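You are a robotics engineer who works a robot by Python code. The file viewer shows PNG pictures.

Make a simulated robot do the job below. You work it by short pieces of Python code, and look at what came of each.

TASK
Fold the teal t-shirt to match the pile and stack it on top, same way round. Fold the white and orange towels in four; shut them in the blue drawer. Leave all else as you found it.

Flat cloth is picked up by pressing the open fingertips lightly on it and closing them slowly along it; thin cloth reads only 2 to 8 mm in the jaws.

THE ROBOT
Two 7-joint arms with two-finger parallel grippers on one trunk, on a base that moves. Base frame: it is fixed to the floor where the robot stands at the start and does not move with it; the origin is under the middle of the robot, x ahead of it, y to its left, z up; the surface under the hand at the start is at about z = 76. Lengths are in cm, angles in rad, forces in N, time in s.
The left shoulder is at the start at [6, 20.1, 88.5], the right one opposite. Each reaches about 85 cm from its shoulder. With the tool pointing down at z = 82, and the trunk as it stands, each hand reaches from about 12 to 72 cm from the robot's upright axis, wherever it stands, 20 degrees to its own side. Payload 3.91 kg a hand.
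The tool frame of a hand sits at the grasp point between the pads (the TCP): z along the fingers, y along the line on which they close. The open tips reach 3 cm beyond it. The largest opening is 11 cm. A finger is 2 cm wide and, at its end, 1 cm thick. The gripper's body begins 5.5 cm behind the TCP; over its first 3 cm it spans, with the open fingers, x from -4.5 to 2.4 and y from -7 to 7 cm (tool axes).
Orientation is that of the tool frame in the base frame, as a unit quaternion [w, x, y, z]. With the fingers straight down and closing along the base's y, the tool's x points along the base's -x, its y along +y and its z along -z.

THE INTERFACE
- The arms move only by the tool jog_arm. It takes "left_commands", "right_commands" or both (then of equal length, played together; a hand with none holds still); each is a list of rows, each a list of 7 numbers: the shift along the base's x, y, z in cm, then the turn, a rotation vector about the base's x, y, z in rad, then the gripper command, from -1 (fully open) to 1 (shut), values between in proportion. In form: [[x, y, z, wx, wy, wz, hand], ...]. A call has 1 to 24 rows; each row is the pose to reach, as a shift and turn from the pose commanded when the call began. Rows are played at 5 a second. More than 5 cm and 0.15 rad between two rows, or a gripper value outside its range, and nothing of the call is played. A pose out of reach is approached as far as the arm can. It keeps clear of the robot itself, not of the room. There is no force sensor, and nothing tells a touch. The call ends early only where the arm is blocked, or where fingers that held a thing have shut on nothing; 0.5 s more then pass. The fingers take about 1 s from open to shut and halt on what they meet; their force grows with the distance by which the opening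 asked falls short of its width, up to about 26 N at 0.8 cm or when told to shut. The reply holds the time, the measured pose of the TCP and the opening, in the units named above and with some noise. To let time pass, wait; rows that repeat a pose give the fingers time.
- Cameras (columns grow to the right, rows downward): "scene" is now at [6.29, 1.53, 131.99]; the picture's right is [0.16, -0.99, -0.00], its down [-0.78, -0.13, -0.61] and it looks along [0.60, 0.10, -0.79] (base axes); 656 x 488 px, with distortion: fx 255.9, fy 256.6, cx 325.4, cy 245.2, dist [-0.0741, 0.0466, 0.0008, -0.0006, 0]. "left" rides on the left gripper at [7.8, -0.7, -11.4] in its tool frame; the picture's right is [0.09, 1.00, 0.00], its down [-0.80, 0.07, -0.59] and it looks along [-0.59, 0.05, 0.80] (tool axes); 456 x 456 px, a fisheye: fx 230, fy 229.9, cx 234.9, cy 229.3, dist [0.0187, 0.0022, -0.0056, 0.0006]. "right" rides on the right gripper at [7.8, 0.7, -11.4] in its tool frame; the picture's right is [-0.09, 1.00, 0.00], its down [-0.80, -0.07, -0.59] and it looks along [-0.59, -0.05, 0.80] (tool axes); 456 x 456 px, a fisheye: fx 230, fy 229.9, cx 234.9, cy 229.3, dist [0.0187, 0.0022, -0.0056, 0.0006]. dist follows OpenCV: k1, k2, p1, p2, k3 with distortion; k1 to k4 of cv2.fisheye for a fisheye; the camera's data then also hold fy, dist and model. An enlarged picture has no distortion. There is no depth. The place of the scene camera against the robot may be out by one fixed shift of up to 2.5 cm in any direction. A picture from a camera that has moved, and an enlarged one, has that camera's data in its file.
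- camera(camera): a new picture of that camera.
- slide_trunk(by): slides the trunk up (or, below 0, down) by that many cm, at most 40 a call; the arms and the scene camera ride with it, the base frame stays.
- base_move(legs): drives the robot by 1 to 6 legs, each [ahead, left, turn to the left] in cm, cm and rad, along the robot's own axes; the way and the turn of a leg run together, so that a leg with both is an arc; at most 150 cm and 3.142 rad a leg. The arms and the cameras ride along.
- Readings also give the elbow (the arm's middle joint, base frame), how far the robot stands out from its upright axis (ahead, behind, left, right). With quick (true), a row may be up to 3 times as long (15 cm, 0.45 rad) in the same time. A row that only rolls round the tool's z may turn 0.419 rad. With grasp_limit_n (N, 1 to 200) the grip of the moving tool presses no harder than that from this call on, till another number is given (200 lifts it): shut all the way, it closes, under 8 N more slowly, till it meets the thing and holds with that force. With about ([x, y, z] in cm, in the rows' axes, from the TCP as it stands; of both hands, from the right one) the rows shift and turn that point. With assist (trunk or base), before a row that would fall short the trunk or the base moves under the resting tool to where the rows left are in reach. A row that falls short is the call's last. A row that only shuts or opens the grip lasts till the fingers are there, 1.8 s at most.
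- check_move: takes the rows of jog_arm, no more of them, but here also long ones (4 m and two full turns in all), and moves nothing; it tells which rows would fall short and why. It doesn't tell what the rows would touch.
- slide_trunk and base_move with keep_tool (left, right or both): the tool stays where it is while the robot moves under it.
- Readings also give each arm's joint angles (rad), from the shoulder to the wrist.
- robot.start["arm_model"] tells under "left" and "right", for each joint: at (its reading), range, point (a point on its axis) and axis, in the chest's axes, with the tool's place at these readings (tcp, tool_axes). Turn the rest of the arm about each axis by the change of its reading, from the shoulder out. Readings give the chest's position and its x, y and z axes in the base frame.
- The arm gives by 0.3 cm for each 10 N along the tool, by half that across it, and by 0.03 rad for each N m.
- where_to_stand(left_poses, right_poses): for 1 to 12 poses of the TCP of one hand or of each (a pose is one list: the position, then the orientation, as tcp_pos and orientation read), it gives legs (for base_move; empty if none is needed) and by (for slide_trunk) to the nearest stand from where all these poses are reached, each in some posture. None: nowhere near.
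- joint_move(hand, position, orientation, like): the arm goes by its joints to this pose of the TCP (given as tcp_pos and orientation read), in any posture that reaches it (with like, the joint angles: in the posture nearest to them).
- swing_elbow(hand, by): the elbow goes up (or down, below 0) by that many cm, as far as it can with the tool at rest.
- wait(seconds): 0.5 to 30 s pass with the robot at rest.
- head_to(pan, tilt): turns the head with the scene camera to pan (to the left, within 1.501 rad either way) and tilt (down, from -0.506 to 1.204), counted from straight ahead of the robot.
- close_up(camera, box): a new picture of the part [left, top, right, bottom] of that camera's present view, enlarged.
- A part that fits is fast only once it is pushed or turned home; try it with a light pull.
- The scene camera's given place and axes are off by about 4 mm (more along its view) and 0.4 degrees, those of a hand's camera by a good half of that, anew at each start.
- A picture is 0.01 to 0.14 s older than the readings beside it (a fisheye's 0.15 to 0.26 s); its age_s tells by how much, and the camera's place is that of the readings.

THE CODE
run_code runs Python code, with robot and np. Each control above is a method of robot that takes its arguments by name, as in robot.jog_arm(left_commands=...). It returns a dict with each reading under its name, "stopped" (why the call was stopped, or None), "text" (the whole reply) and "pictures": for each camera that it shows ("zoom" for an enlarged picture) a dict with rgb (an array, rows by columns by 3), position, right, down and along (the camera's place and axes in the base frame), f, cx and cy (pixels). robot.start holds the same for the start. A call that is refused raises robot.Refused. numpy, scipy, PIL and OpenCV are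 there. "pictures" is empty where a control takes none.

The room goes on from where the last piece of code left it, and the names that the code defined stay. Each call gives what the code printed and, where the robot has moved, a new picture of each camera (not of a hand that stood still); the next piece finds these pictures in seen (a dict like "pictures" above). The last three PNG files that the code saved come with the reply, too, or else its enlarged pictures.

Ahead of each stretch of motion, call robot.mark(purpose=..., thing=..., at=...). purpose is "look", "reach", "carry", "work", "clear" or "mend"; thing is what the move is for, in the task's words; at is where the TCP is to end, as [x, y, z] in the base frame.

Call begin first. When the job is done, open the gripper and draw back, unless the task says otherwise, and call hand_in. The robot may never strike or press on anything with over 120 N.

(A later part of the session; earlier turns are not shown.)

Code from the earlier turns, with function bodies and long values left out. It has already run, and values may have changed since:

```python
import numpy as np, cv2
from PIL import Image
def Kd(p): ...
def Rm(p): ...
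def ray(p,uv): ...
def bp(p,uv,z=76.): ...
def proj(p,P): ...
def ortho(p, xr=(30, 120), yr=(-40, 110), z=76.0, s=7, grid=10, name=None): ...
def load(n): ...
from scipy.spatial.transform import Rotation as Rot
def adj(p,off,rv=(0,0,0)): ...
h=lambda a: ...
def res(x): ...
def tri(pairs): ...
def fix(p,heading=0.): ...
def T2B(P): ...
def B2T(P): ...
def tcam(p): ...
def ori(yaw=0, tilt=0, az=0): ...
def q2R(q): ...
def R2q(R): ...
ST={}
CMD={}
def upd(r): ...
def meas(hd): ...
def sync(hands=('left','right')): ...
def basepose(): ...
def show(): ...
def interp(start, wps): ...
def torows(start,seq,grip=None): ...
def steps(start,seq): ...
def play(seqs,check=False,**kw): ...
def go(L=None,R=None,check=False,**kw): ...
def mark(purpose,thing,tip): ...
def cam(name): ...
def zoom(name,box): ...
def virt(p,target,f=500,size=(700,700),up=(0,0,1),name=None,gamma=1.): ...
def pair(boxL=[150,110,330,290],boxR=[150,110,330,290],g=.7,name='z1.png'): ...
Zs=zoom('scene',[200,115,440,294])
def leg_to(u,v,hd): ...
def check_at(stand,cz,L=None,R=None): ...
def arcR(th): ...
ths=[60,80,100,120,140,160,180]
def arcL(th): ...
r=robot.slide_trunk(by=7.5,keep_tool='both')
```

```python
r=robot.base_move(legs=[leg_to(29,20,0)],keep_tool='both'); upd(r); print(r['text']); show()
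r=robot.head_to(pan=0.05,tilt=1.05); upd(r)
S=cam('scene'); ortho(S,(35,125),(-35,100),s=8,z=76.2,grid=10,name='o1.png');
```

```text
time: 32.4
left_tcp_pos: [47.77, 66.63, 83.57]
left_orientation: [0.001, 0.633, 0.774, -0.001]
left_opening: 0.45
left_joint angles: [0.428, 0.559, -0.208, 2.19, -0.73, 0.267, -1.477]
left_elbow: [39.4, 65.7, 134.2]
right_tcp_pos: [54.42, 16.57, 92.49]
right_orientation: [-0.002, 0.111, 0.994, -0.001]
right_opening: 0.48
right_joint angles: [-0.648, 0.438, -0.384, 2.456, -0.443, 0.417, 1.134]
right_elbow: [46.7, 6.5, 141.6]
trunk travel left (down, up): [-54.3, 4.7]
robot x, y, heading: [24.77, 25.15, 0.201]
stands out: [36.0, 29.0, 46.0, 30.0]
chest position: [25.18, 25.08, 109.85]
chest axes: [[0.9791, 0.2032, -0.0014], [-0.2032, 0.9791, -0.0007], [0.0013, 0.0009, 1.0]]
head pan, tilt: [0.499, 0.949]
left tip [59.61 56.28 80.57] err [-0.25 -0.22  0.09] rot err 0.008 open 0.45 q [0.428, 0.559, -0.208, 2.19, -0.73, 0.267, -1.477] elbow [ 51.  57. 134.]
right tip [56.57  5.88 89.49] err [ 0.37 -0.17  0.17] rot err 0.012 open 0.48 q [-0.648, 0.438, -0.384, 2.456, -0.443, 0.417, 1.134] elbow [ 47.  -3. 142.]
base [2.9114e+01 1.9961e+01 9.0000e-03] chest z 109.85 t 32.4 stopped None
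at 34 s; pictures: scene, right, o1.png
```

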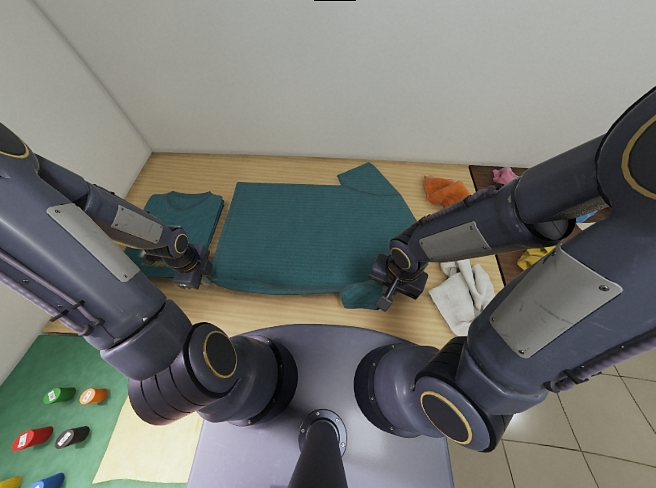

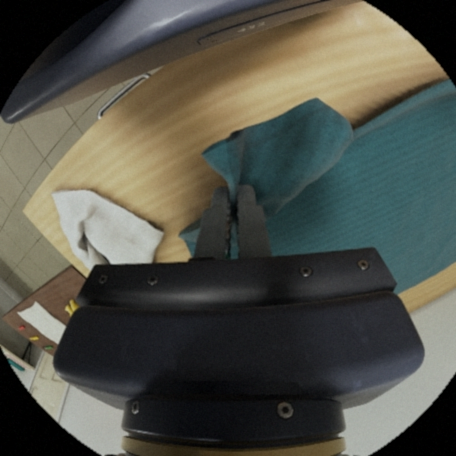

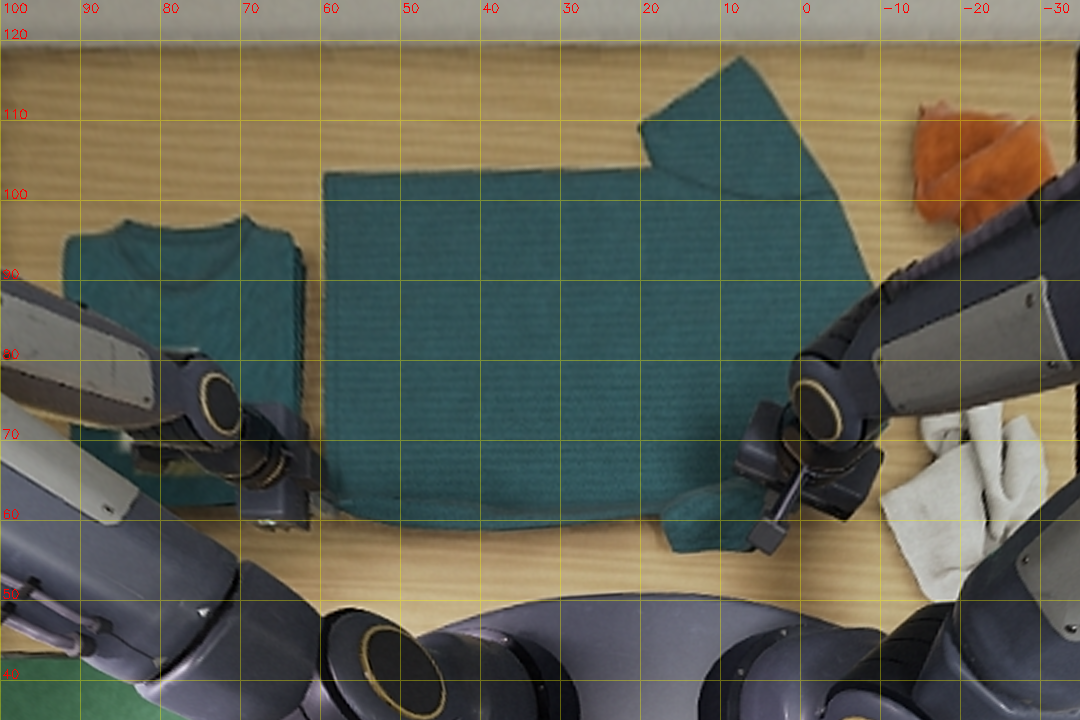

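```python
np.set_printoptions(suppress=True,precision=2,linewidth=160)
sync()
thL=np.linspace(48,150,15)[1:]; thR=np.linspace(60,150,15)[1:]
r=go(L=[(i+1,*arcL(t),0) for i,t in enumerate(thL)],R=[(i+1,*arcR(t),0) for i,t in enumerate(thR)]); show()
Zs=zoom('scene',[170,140,470,363]); Image.fromarray(Zs['rgb']).resize((1312,978),Image.LANCZOS).save('z1.png'); ortho(Zs,(45,125),(-20,70),s=11,z=76.4,grid=5,name='o1.png');
```

```text
left tip [69.36 56.5  80.1 ] err [-0.01 -0.   -0.02] rot err 0.005 open 0.45 q [0.335, 1.018, -0.056, 1.335, -0.469, 1.309, -1.609] elbow [ 62.  55. 123.]
right tip [79.94  7.18 84.53] err [-0.03 -0.02 -0.  ] rot err 0.003 open 0.48 q [-0.141, 1.105, -0.084, 1.199, -0.213, 1.279, 0.251] elbow [ 65.  -1. 126.]
base [29.1  19.96  0.01] chest z 109.86 t 37.2 stopped None
at 38 s; pictures: scene, right, left, z1.png, o1.png
```

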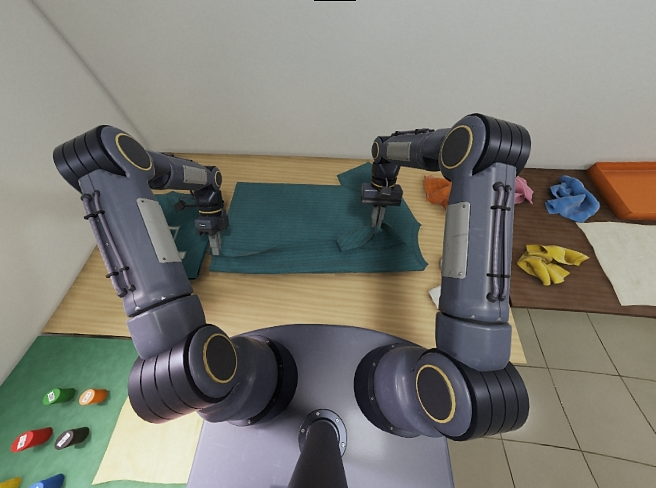

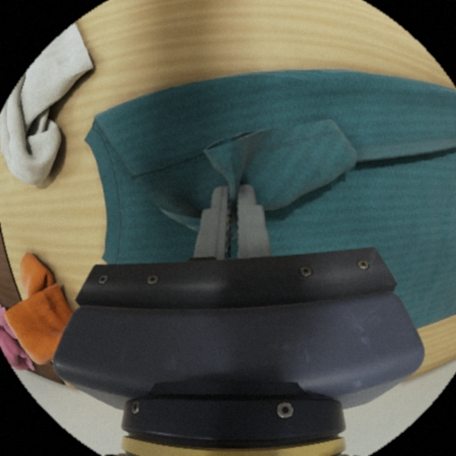

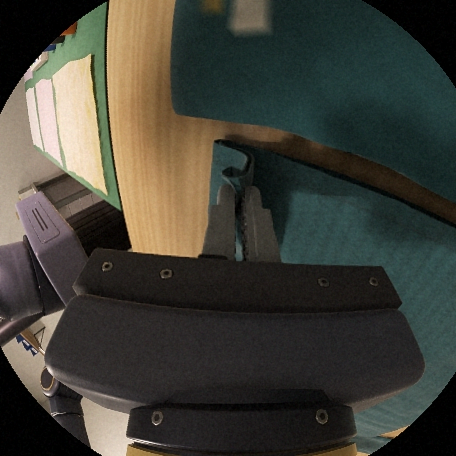

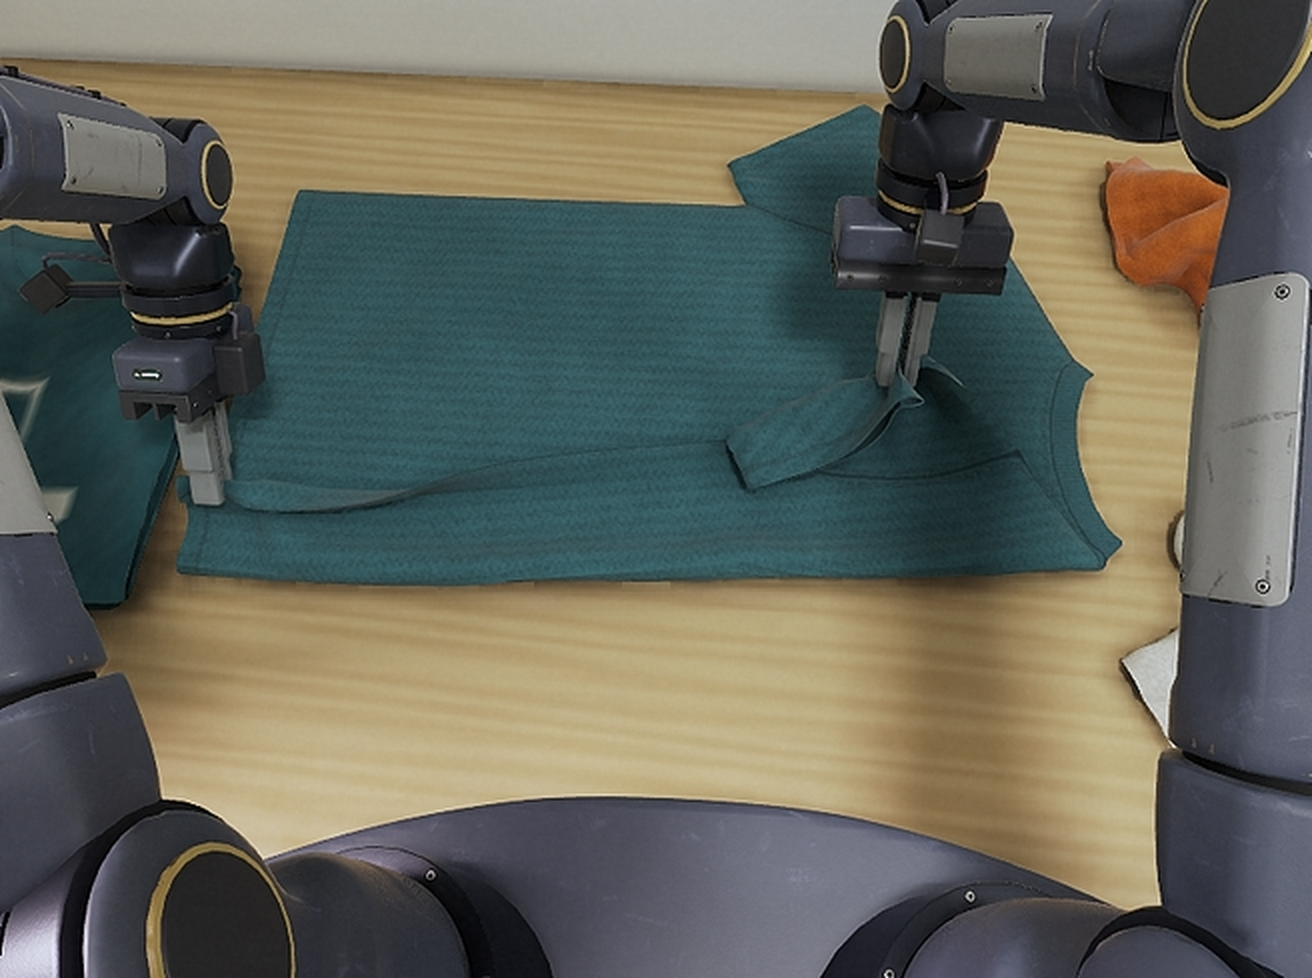

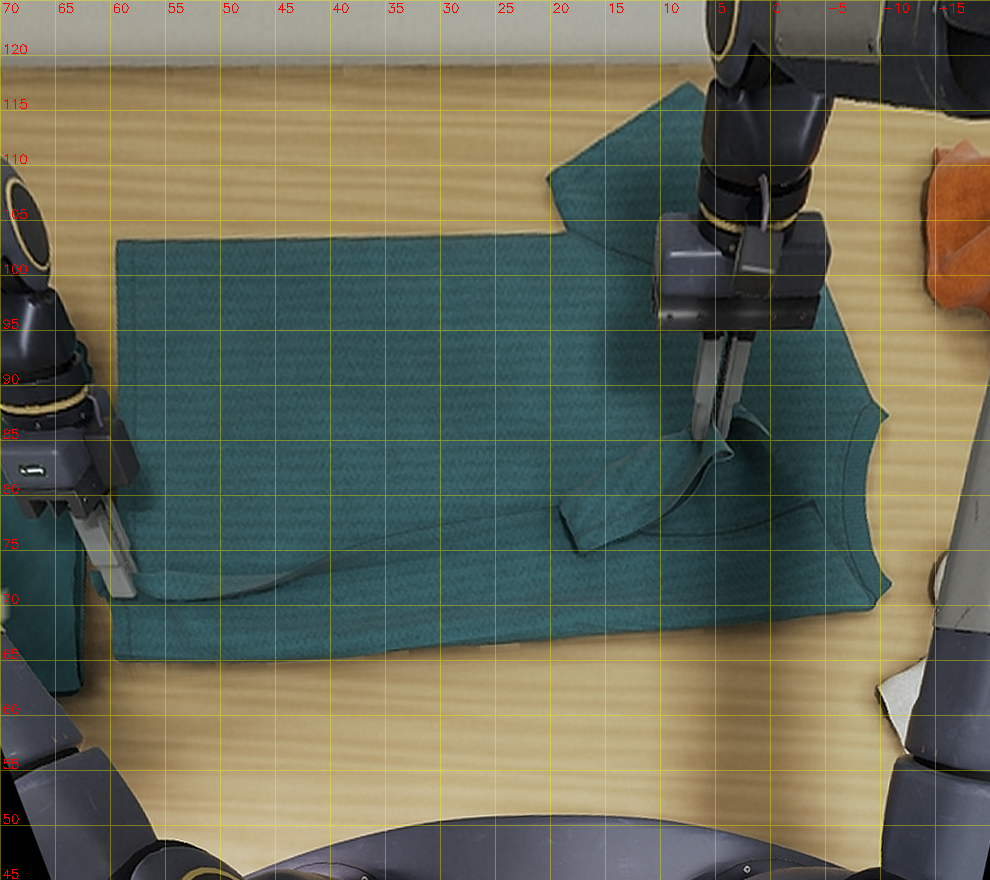

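```python
mark('mend','teal t-shirt',[62,6.8,92])
r=go(L=[(6,[66,56.5,81.6],ori(-90,-20),0),(12,[62.8,56.5,81.4],ori(-90,-10),0)],R=[(6,[70,7,91.5],ori(-12,-12),0),(12,[61.5,6.6,91.5],ori(-20,-5),0)]); show()
Zs=zoom('scene',[170,140,470,363]); ortho(Zs,(45,125),(-20,70),s=11,z=76.4,grid=5,name='o1.png');
CR=cam('right'); ortho(CR,(50,90),(-20,40),s=14,z=76.4,grid=5,name='o2.png');
```

```text
left tip [62.79 56.5  81.37] err [-0.01  0.   -0.03] rot err 0.002 open 0.45 q [0.415, 0.632, -0.091, 1.97, -0.609, 0.623, -1.529] elbow [ 53.  57. 133.]
right tip [61.49  6.63 91.51] err [-0.01  0.03  0.01] rot err 0.007 open 0.48 q [-0.497, 0.466, -0.264, 2.217, -0.309, 0.672, 0.888] elbow [ 49.  -4. 141.]
base [29.1  19.96  0.01] chest z 109.85 t 40.9 stopped None
at 42 s; pictures: scene, right, left, o1.png, o2.png
```

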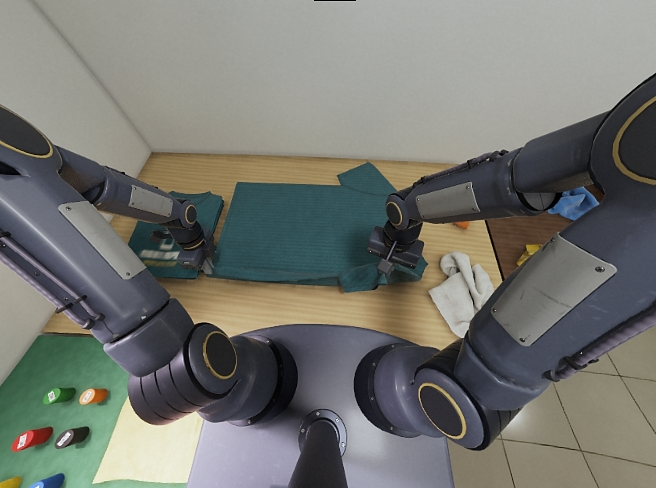

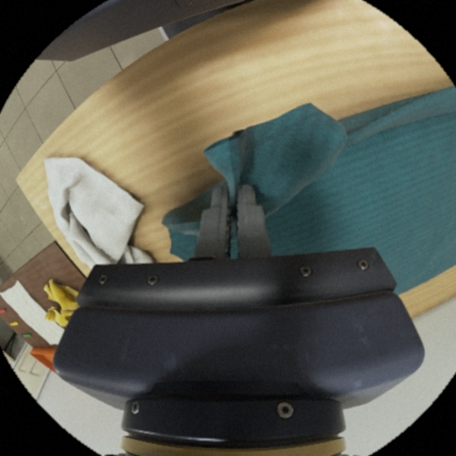

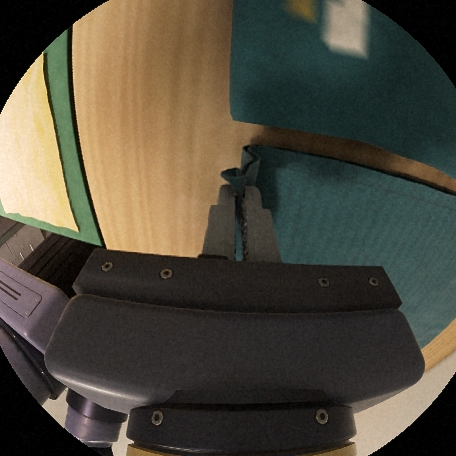

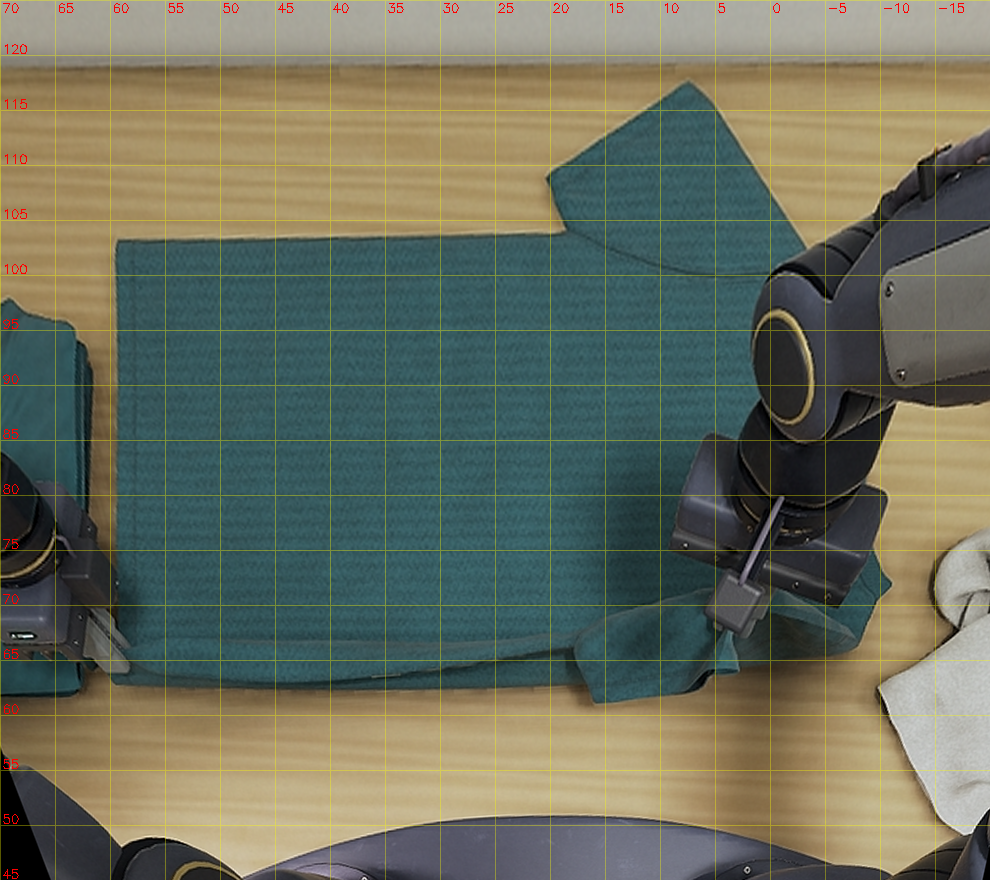

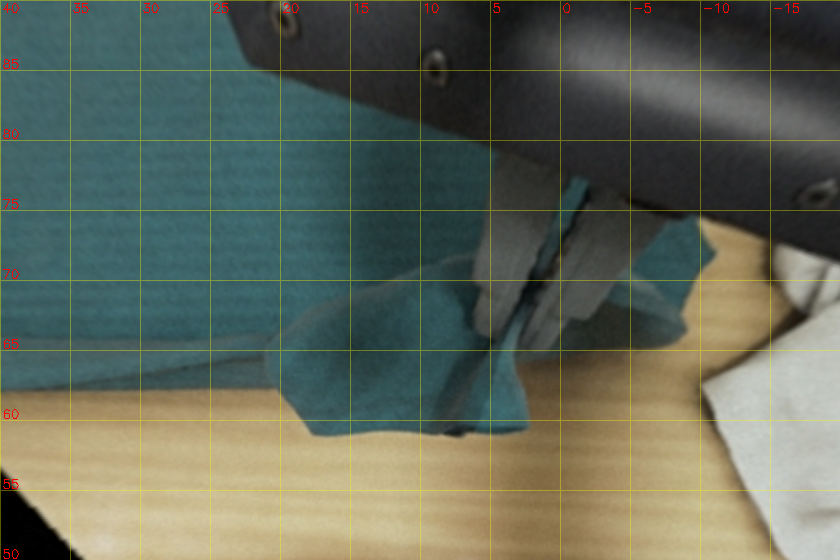

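```python
mark('work','teal t-shirt',[81,5.5,78])
r=go(L=[(5,[66,56.5,80.3],ori(-90,-28),0),(12,[68.8,56.5,78.6],ori(-90,-48),0)],R=[(4,[67,6,87.8],ori(-12,-12),0),(12,[78.5,5.5,79.2],ori(8,-30),0)]); show()
def view(box=[170,140,470,363],ur=(55,120),vr=(-20,70),z=76.5,s=11,g=.8):
    Zs=zoom('scene',box); Zs['rgb']=(np.clip((Zs['rgb']/255.)**g,0,1)*255).astype(np.uint8)
    Image.fromarray(Zs['rgb']).resize((Zs['rgb'].shape[1]*2,Zs['rgb'].shape[0]*2),Image.LANCZOS).save('z1.png'); ortho(Zs,ur,vr,s=s,z=z,grid=5,name='o1.png'); return Zs
Zs=view()
```

```text
left tip [68.79 56.49 78.58] err [-0.01 -0.01 -0.02] rot err 0.004 open 0.45 q [0.333, 1.215, -0.08, 1.091, -0.457, 1.578, -1.641] elbow [ 65.  54. 117.]
right tip [78.41  5.49 79.17] err [-0.09 -0.01 -0.03] rot err 0.006 open 0.48 q [-0.047, 1.253, -0.052, 1.094, -0.237, 1.349, 0.105] elbow [ 68.  -2. 120.]
base [29.1  19.96  0.01] chest z 109.86 t 44.9 stopped None
at 45 s; pictures: scene, right, left, z1.png, o1.png
```

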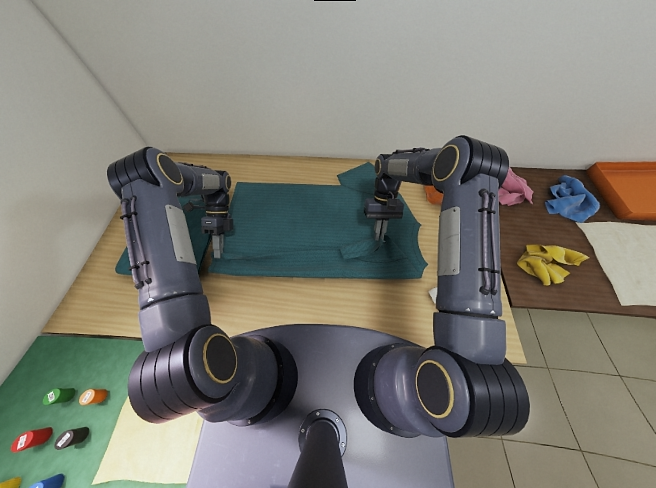

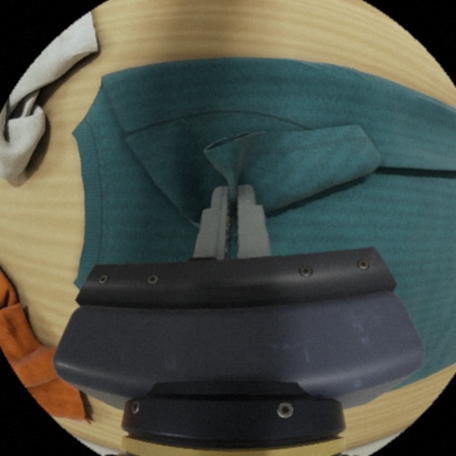

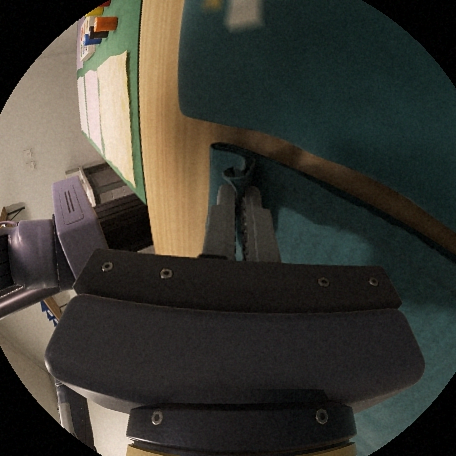

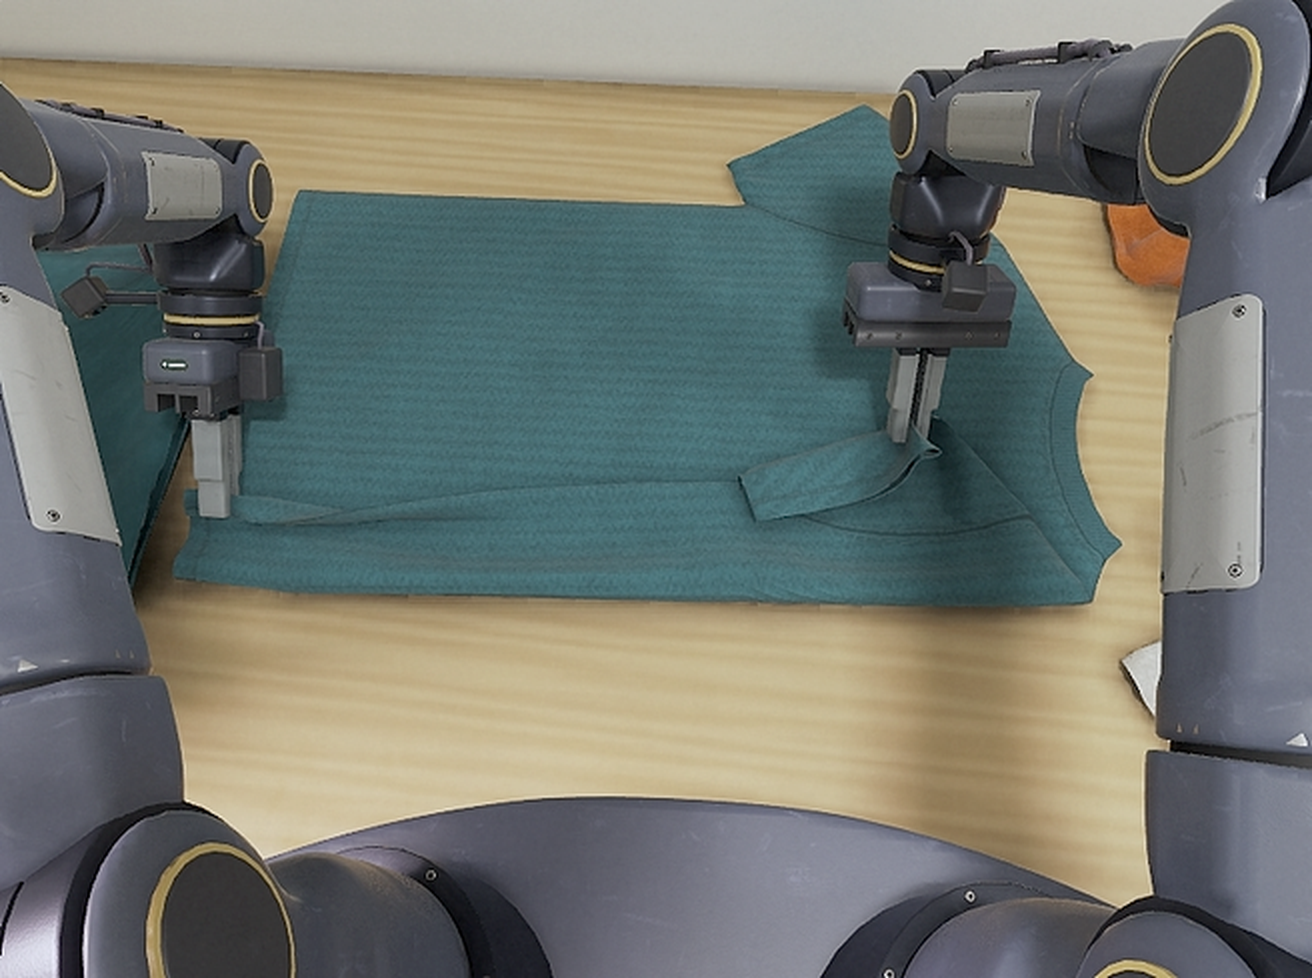

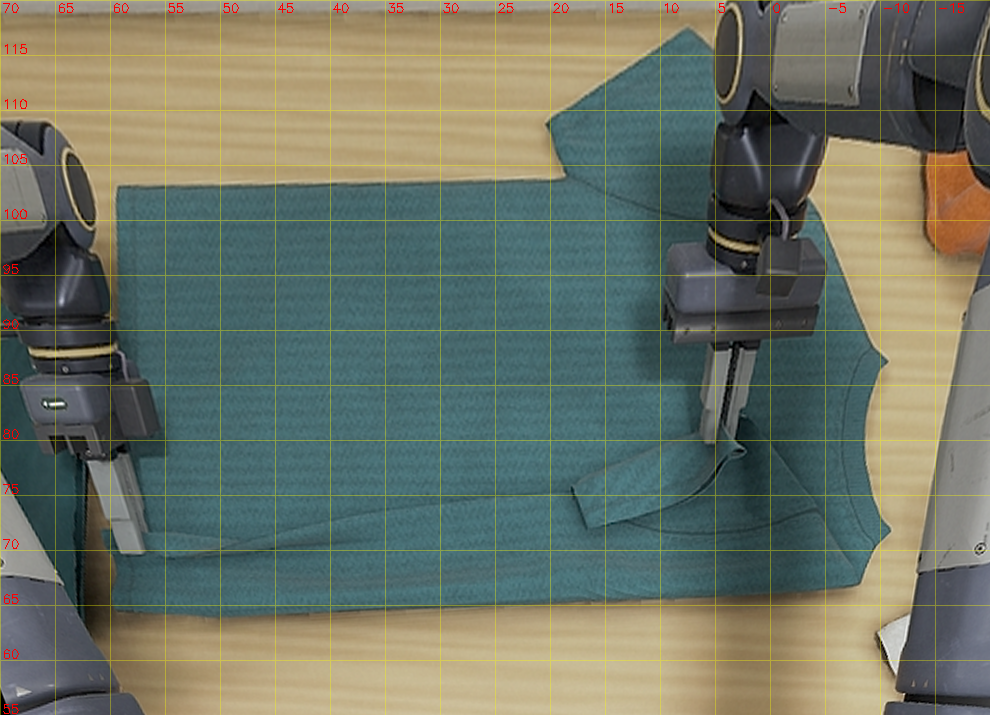

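```python
mark('clear','teal t-shirt',[84,56.5,88])
r=go(L=[(2,[69.3,56.5,78.4],None,0),(4,[69.6,56.5,78.6],None,3),(5,[69.8,56.5,78.6],None,3),(8,[73.5,56.5,79.0],None,3),(11,[78,56.5,82],ori(-90,-35),3.5),(17,[86,56.5,88],ori(-90,-10),4.2)],
     R=[(2,[79.8,5.5,77.6],ori(8,-34),0),(4,[80,5.5,77.6],None,3.5),(5,[80.2,5.5,77.6],None,3.5),(8,[83,5.5,80],None,3.5),(11,[87,5.7,84],ori(12,-15),3.8),(17,[95,6,88],ori(24,12,24),4.2)]); show()
Zs=view()
```

```text
left tip [86.02 56.49 88.02] err [ 0.02 -0.01  0.02] rot err 0.009 open 4.05 q [0.269, 0.979, 0.03, 0.988, -0.424, 1.293, -1.665] elbow [ 62.  54. 125.]
right tip [95.07  6.02 87.97] err [ 0.07  0.02 -0.03] rot err 0.005 open 4.08 q [-0.07, 1.03, -0.002, 1.136, -0.37, 0.826, -0.143] elbow [ 65.  -4. 127.]
base [29.1  19.96  0.01] chest z 109.85 t 49.2 stopped None
at 49 s; pictures: scene, right, left, z1.png, o1.png
```

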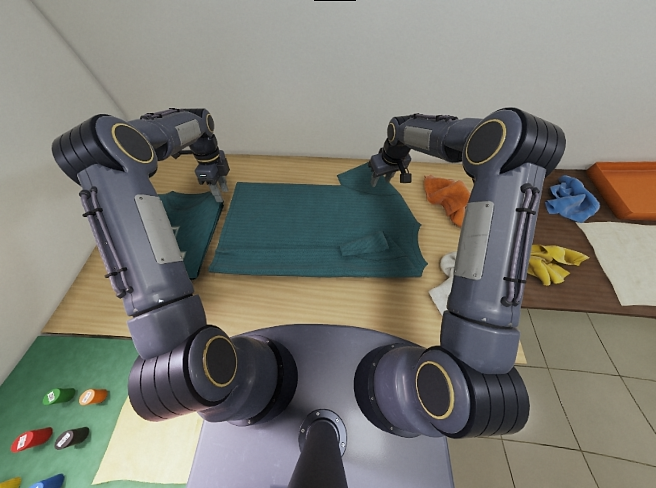

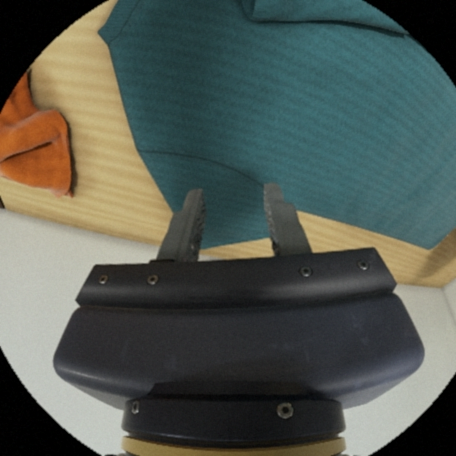

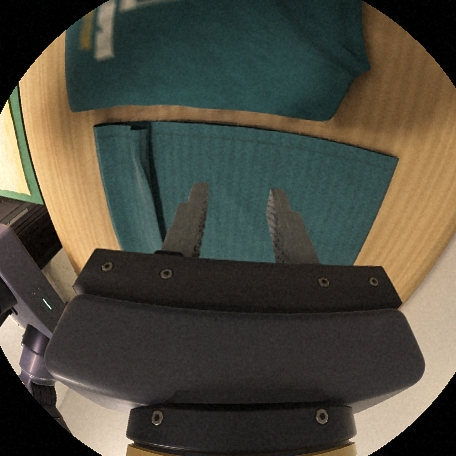

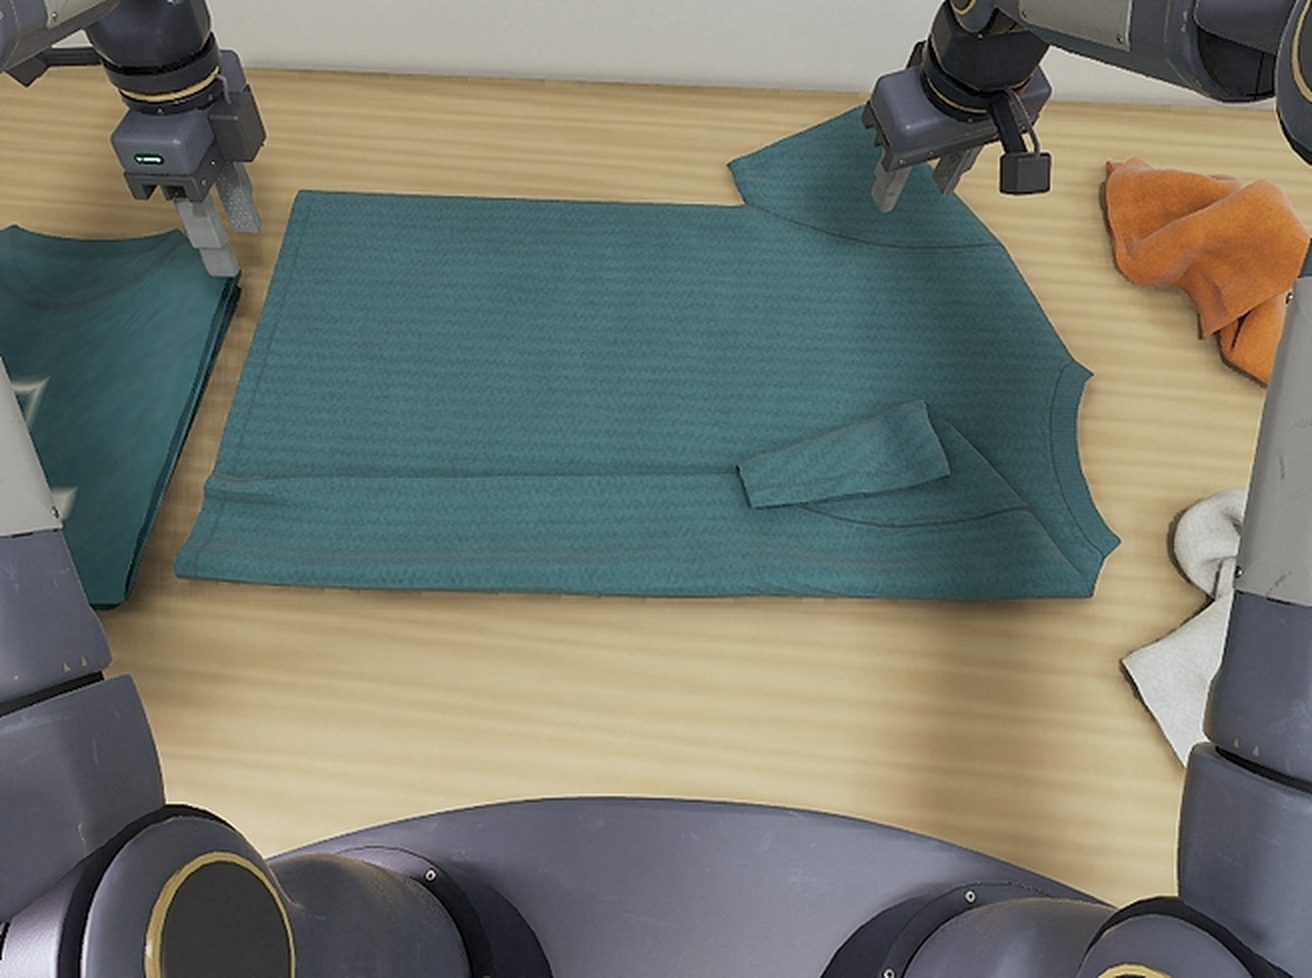

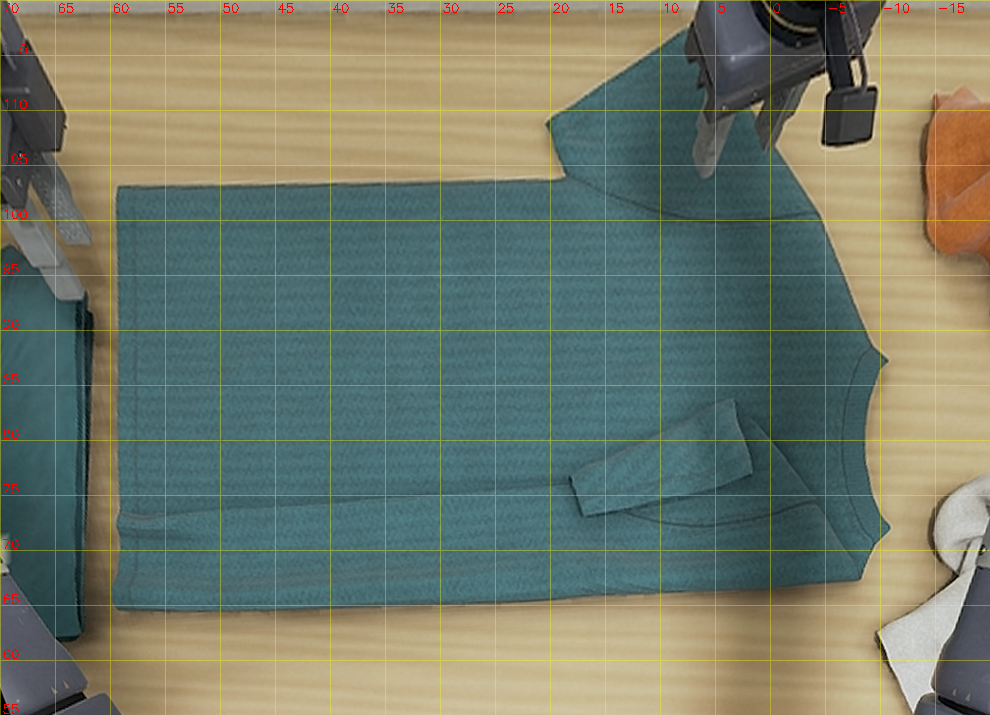

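```python
mark('reach','teal t-shirt',[101.6,56.5,76])
r=robot.base_move(legs=[leg_to(42,20,0.009)]); upd(r); sync(); show()
CL=cam('left'); CR=cam('right')
ortho(CL,(85,120),(40,80),s=18,z=76.3,grid=5,name='o1.png');
ortho(CR,(90,125),(-15,25),s=18,z=76.3,grid=5,name='o2.png');
```

```text
left tip [98.67 56.62 88.  ] err [0. 0. 0.] rot err 0.000 open 4.05 q [0.269, 0.976, 0.03, 0.995, -0.424, 1.285, -1.663] elbow [ 75.  54. 125.]
right tip [107.7    6.12  87.98] err [0. 0. 0.] rot err 0.000 open 4.08 q [-0.07, 1.028, -0.003, 1.136, -0.368, 0.827, -0.143] elbow [ 77.  -4. 127.]
base [42.11 19.7   0.01] chest z 109.85 t 51.1 stopped None
at 51 s; pictures: scene, right, left, o1.png, o2.png
```

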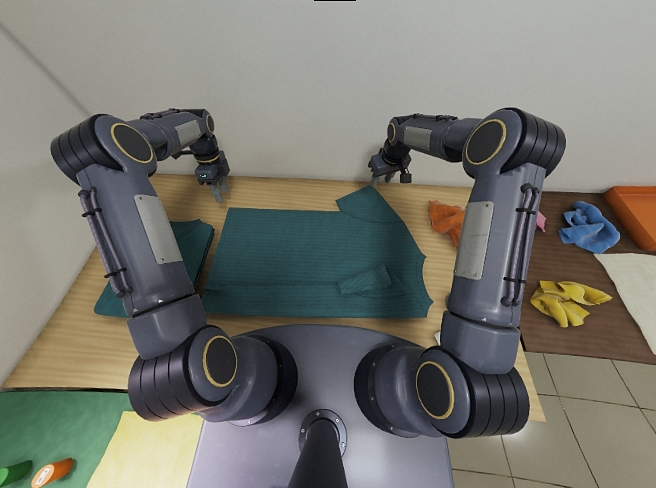

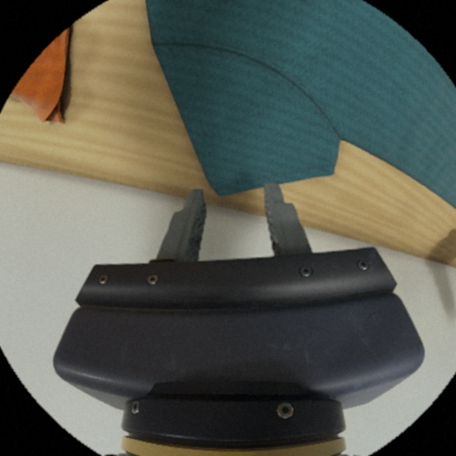

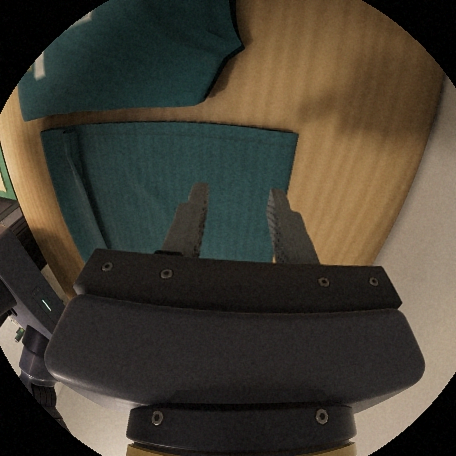

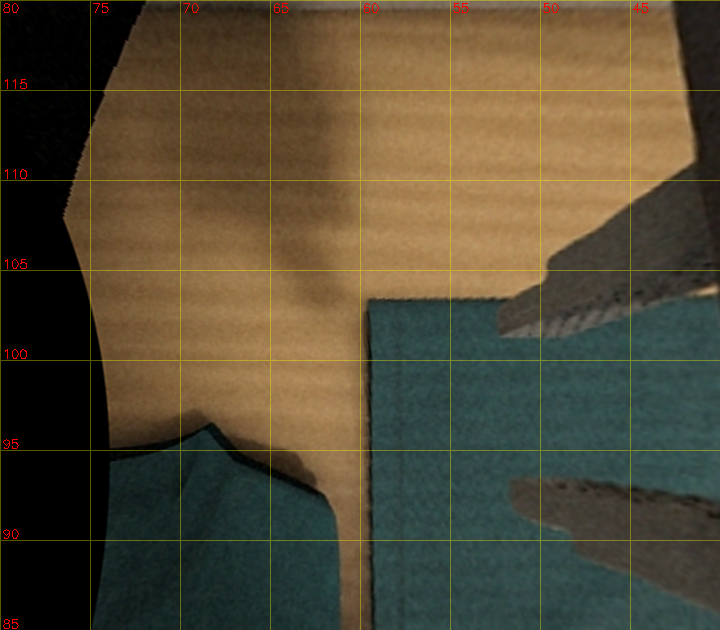

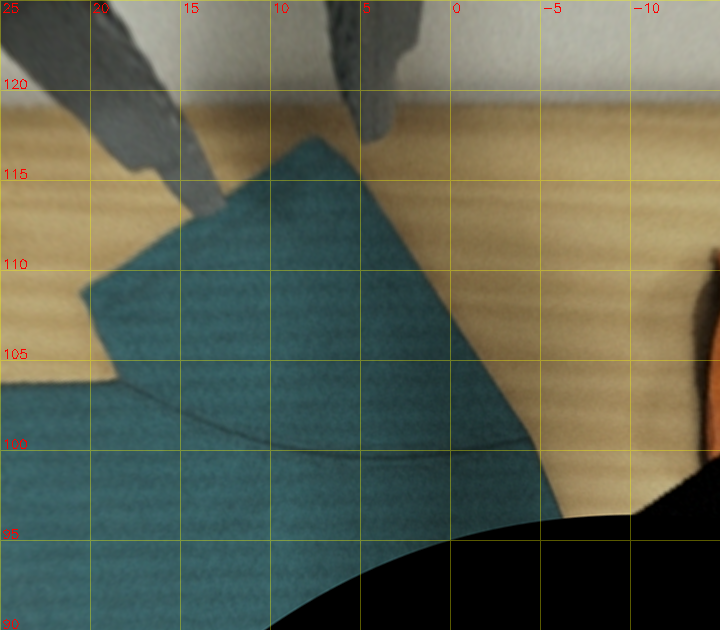

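```python
pL=np.array([101.8,56.9]); pR=np.array([113.5,5.85])
L=[(5,[*pL,81],ori(-90),4.1),(8,[*pL,76.8],None,None),(10,[*pL,75.92],None,None)]
R=[(5,[*pR,81],ori(22,22,22),4.1),(8,[*pR,77.1],None,None),(10,[*pR,76.25],None,None)]
go(L=L,R=R,check=True); r=go(L=L,R=R); show(); pair()
```

```text
left rows 10 max step 1.64 0.035
right rows 10 max step 2.26 0.035
every row is in reach
left tip [101.83  56.85  76.23] err [ 0.03 -0.05  0.31] rot err 0.004 open 4.08 q [0.344, 1.164, 0.028, 0.991, -0.452, 0.913, -1.649] elbow [ 77.  55. 119.]
right tip [113.52   5.84  76.55] err [ 0.02 -0.01  0.3 ] rot err 0.004 open 4.08 q [0.042, 1.321, 0.012, 0.934, -0.367, 0.543, -0.195] elbow [ 81.  -4. 117.]
base [42.11 19.7   0.01] chest z 109.88 t 53.3 stopped None
at 53 s; pictures: scene, right, left, z1.png
```

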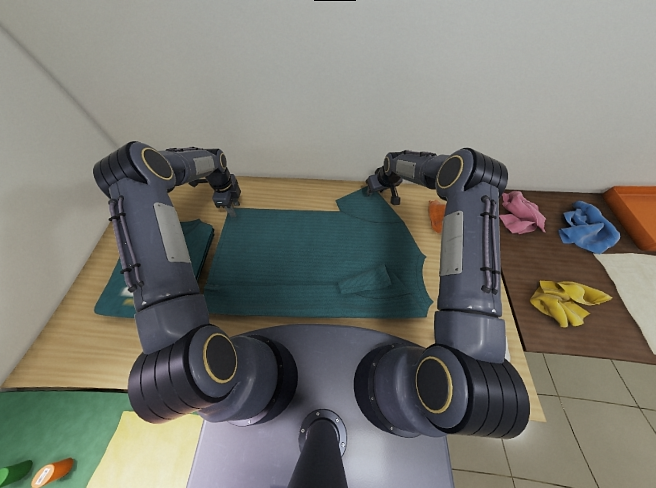

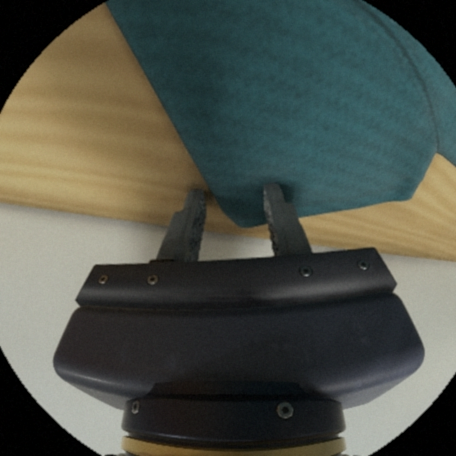

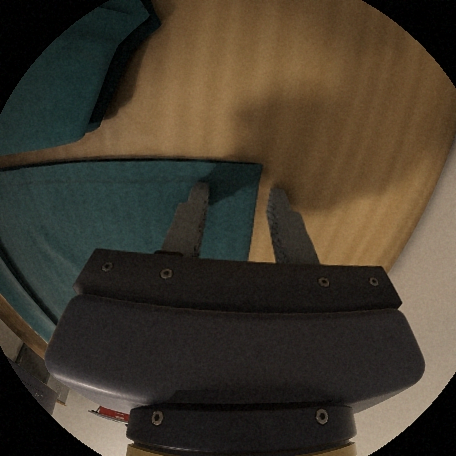

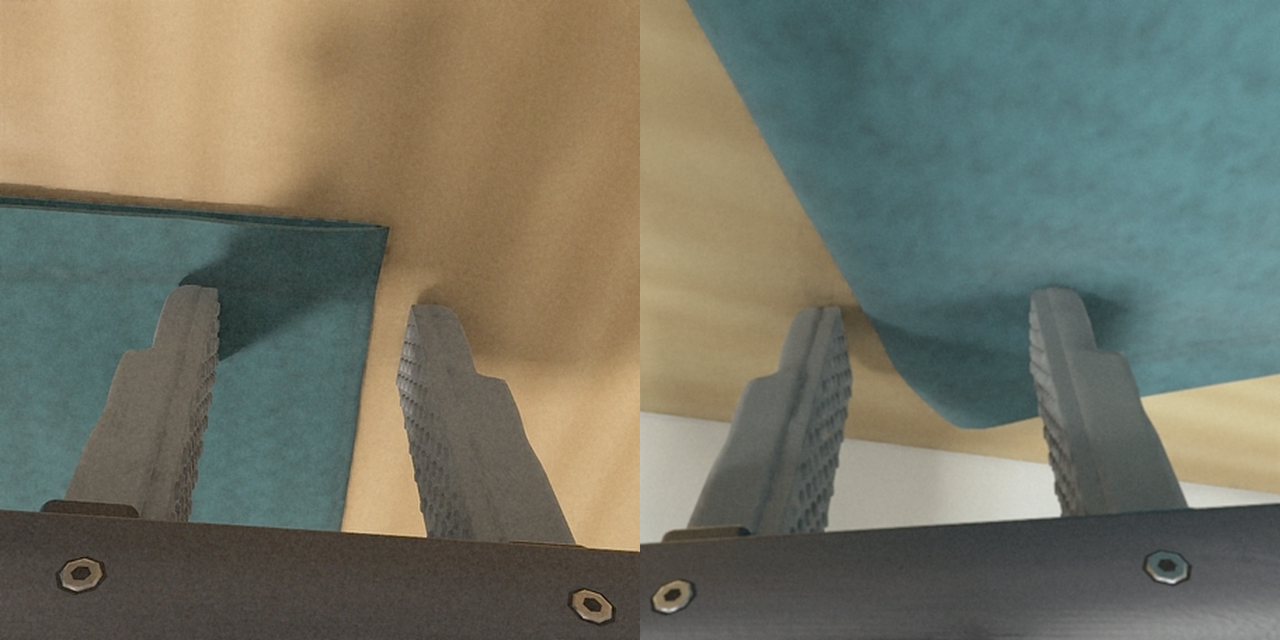

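```python
mark('work','teal t-shirt',[100.5,56.9,76])
nR=np.array([-0.375,0.927]); nL=np.array([-1.,0])
def pinch(p,n,z,sh=1.3,N=9): return [(N,[*(p+n*sh*.7),z],None,1.4),(N+1,[*(p+n*sh*.8),z],None,0),(N+3,[*(p+n*sh),z],None,0)]
r=go(L=pinch(pL,nL,75.92),R=pinch(pR,nR,76.25)); show(); pair()
Zs=zoom('scene',[170,150,470,373]); ortho(Zs,(55,120),(-20,70),s=11,z=76.4,grid=5,name='o1.png');
```

```text
left tip [100.66  56.9   76.23] err [0.16 0.   0.31] rot err 0.005 open 0.54 q [0.351, 1.134, 0.024, 1.056, -0.457, 0.88, -1.642] elbow [ 76.  55. 120.]
right tip [113.17   6.97  76.56] err [ 0.16 -0.09  0.31] rot err 0.011 open 0.48 q [0.016, 1.316, -0.005, 0.965, -0.368, 0.511, -0.161] elbow [ 81.  -3. 118.]
base [42.11 19.7   0.01] chest z 109.86 t 56.6 stopped None
at 57 s; pictures: scene, right, left, z1.png, o1.png
```

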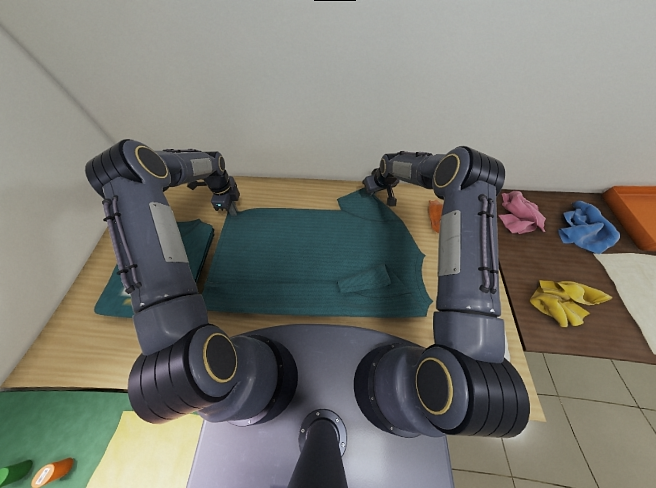

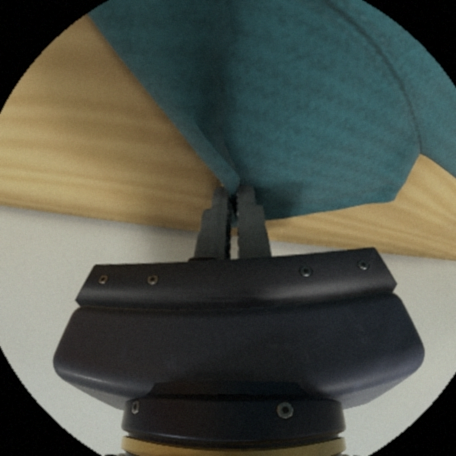

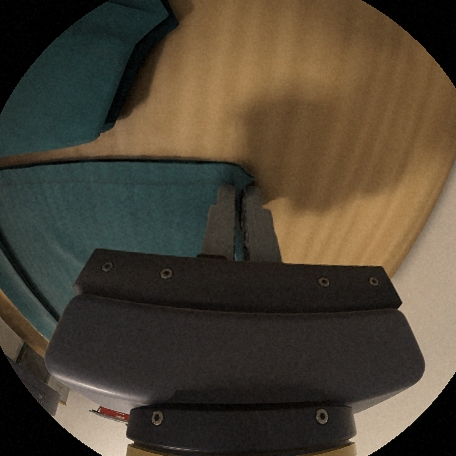

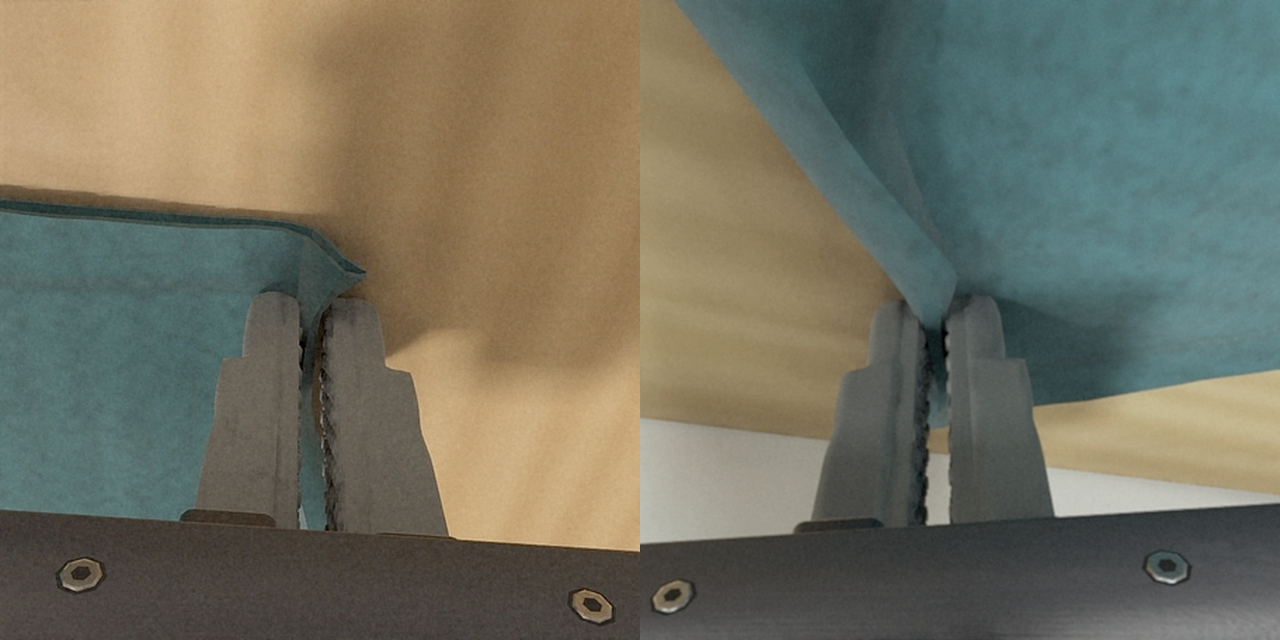

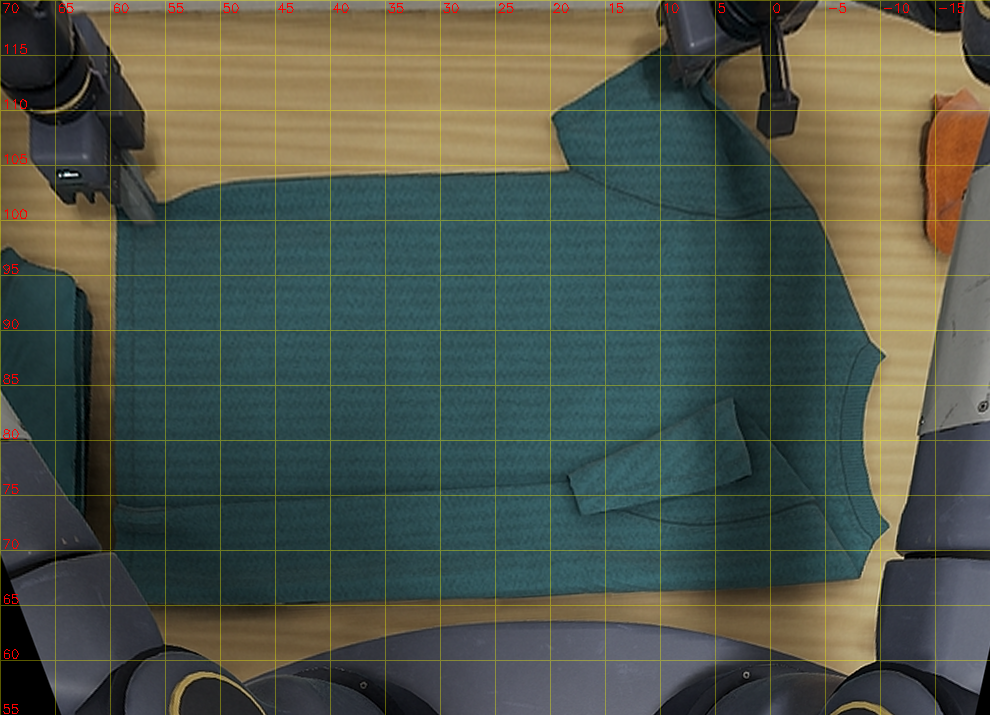

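```python
mark('work','teal t-shirt',[80,3.8,78])
L=[(3,[99.6,56.9,78.2],None,0),(11,[94.3,56.9,82],ori(-90,18),0),(16,[91.5,56.9,80.6],ori(-90,35),0),(22,[88.9,56.9,78.8],ori(-90,48),0)]
R=[(3,[110.8,6.8,80.2],None,0),(11,[97.5,5.2,90.5],ori(8,18,8),0),(16,[90,4.4,86.5],ori(0,22,0),0),(22,[82.5,3.8,80],ori(-6,26,-6),0)]
rc=go(L=L,R=R,check=True)
if 'every row' in rc['text']:
    r=go(L=L,R=R); show(); Zs=view([170,150,470,373])
```

```text
left rows 22 max step 1.02 0.059
right rows 22 max step 2.46 0.032
every row is in reach
left tip [88.83 56.84 78.81] err [-0.07 -0.06  0.01] rot err 0.007 open 0.48 q [0.492, 0.883, -0.264, 2.094, -0.59, -0.817, -1.674] elbow [ 71.  59. 126.]
right tip [82.48  3.78 80.05] err [-0.02 -0.02  0.05] rot err 0.005 open 0.33 q [-0.712, 1.093, -0.696, 2.332, -0.166, -0.471, 0.63] elbow [ 71.  13. 131.]
base [42.11 19.7   0.01] chest z 109.85 t 61.5 stopped None
at 62 s; pictures: scene, right, left, z1.png, o1.png
```

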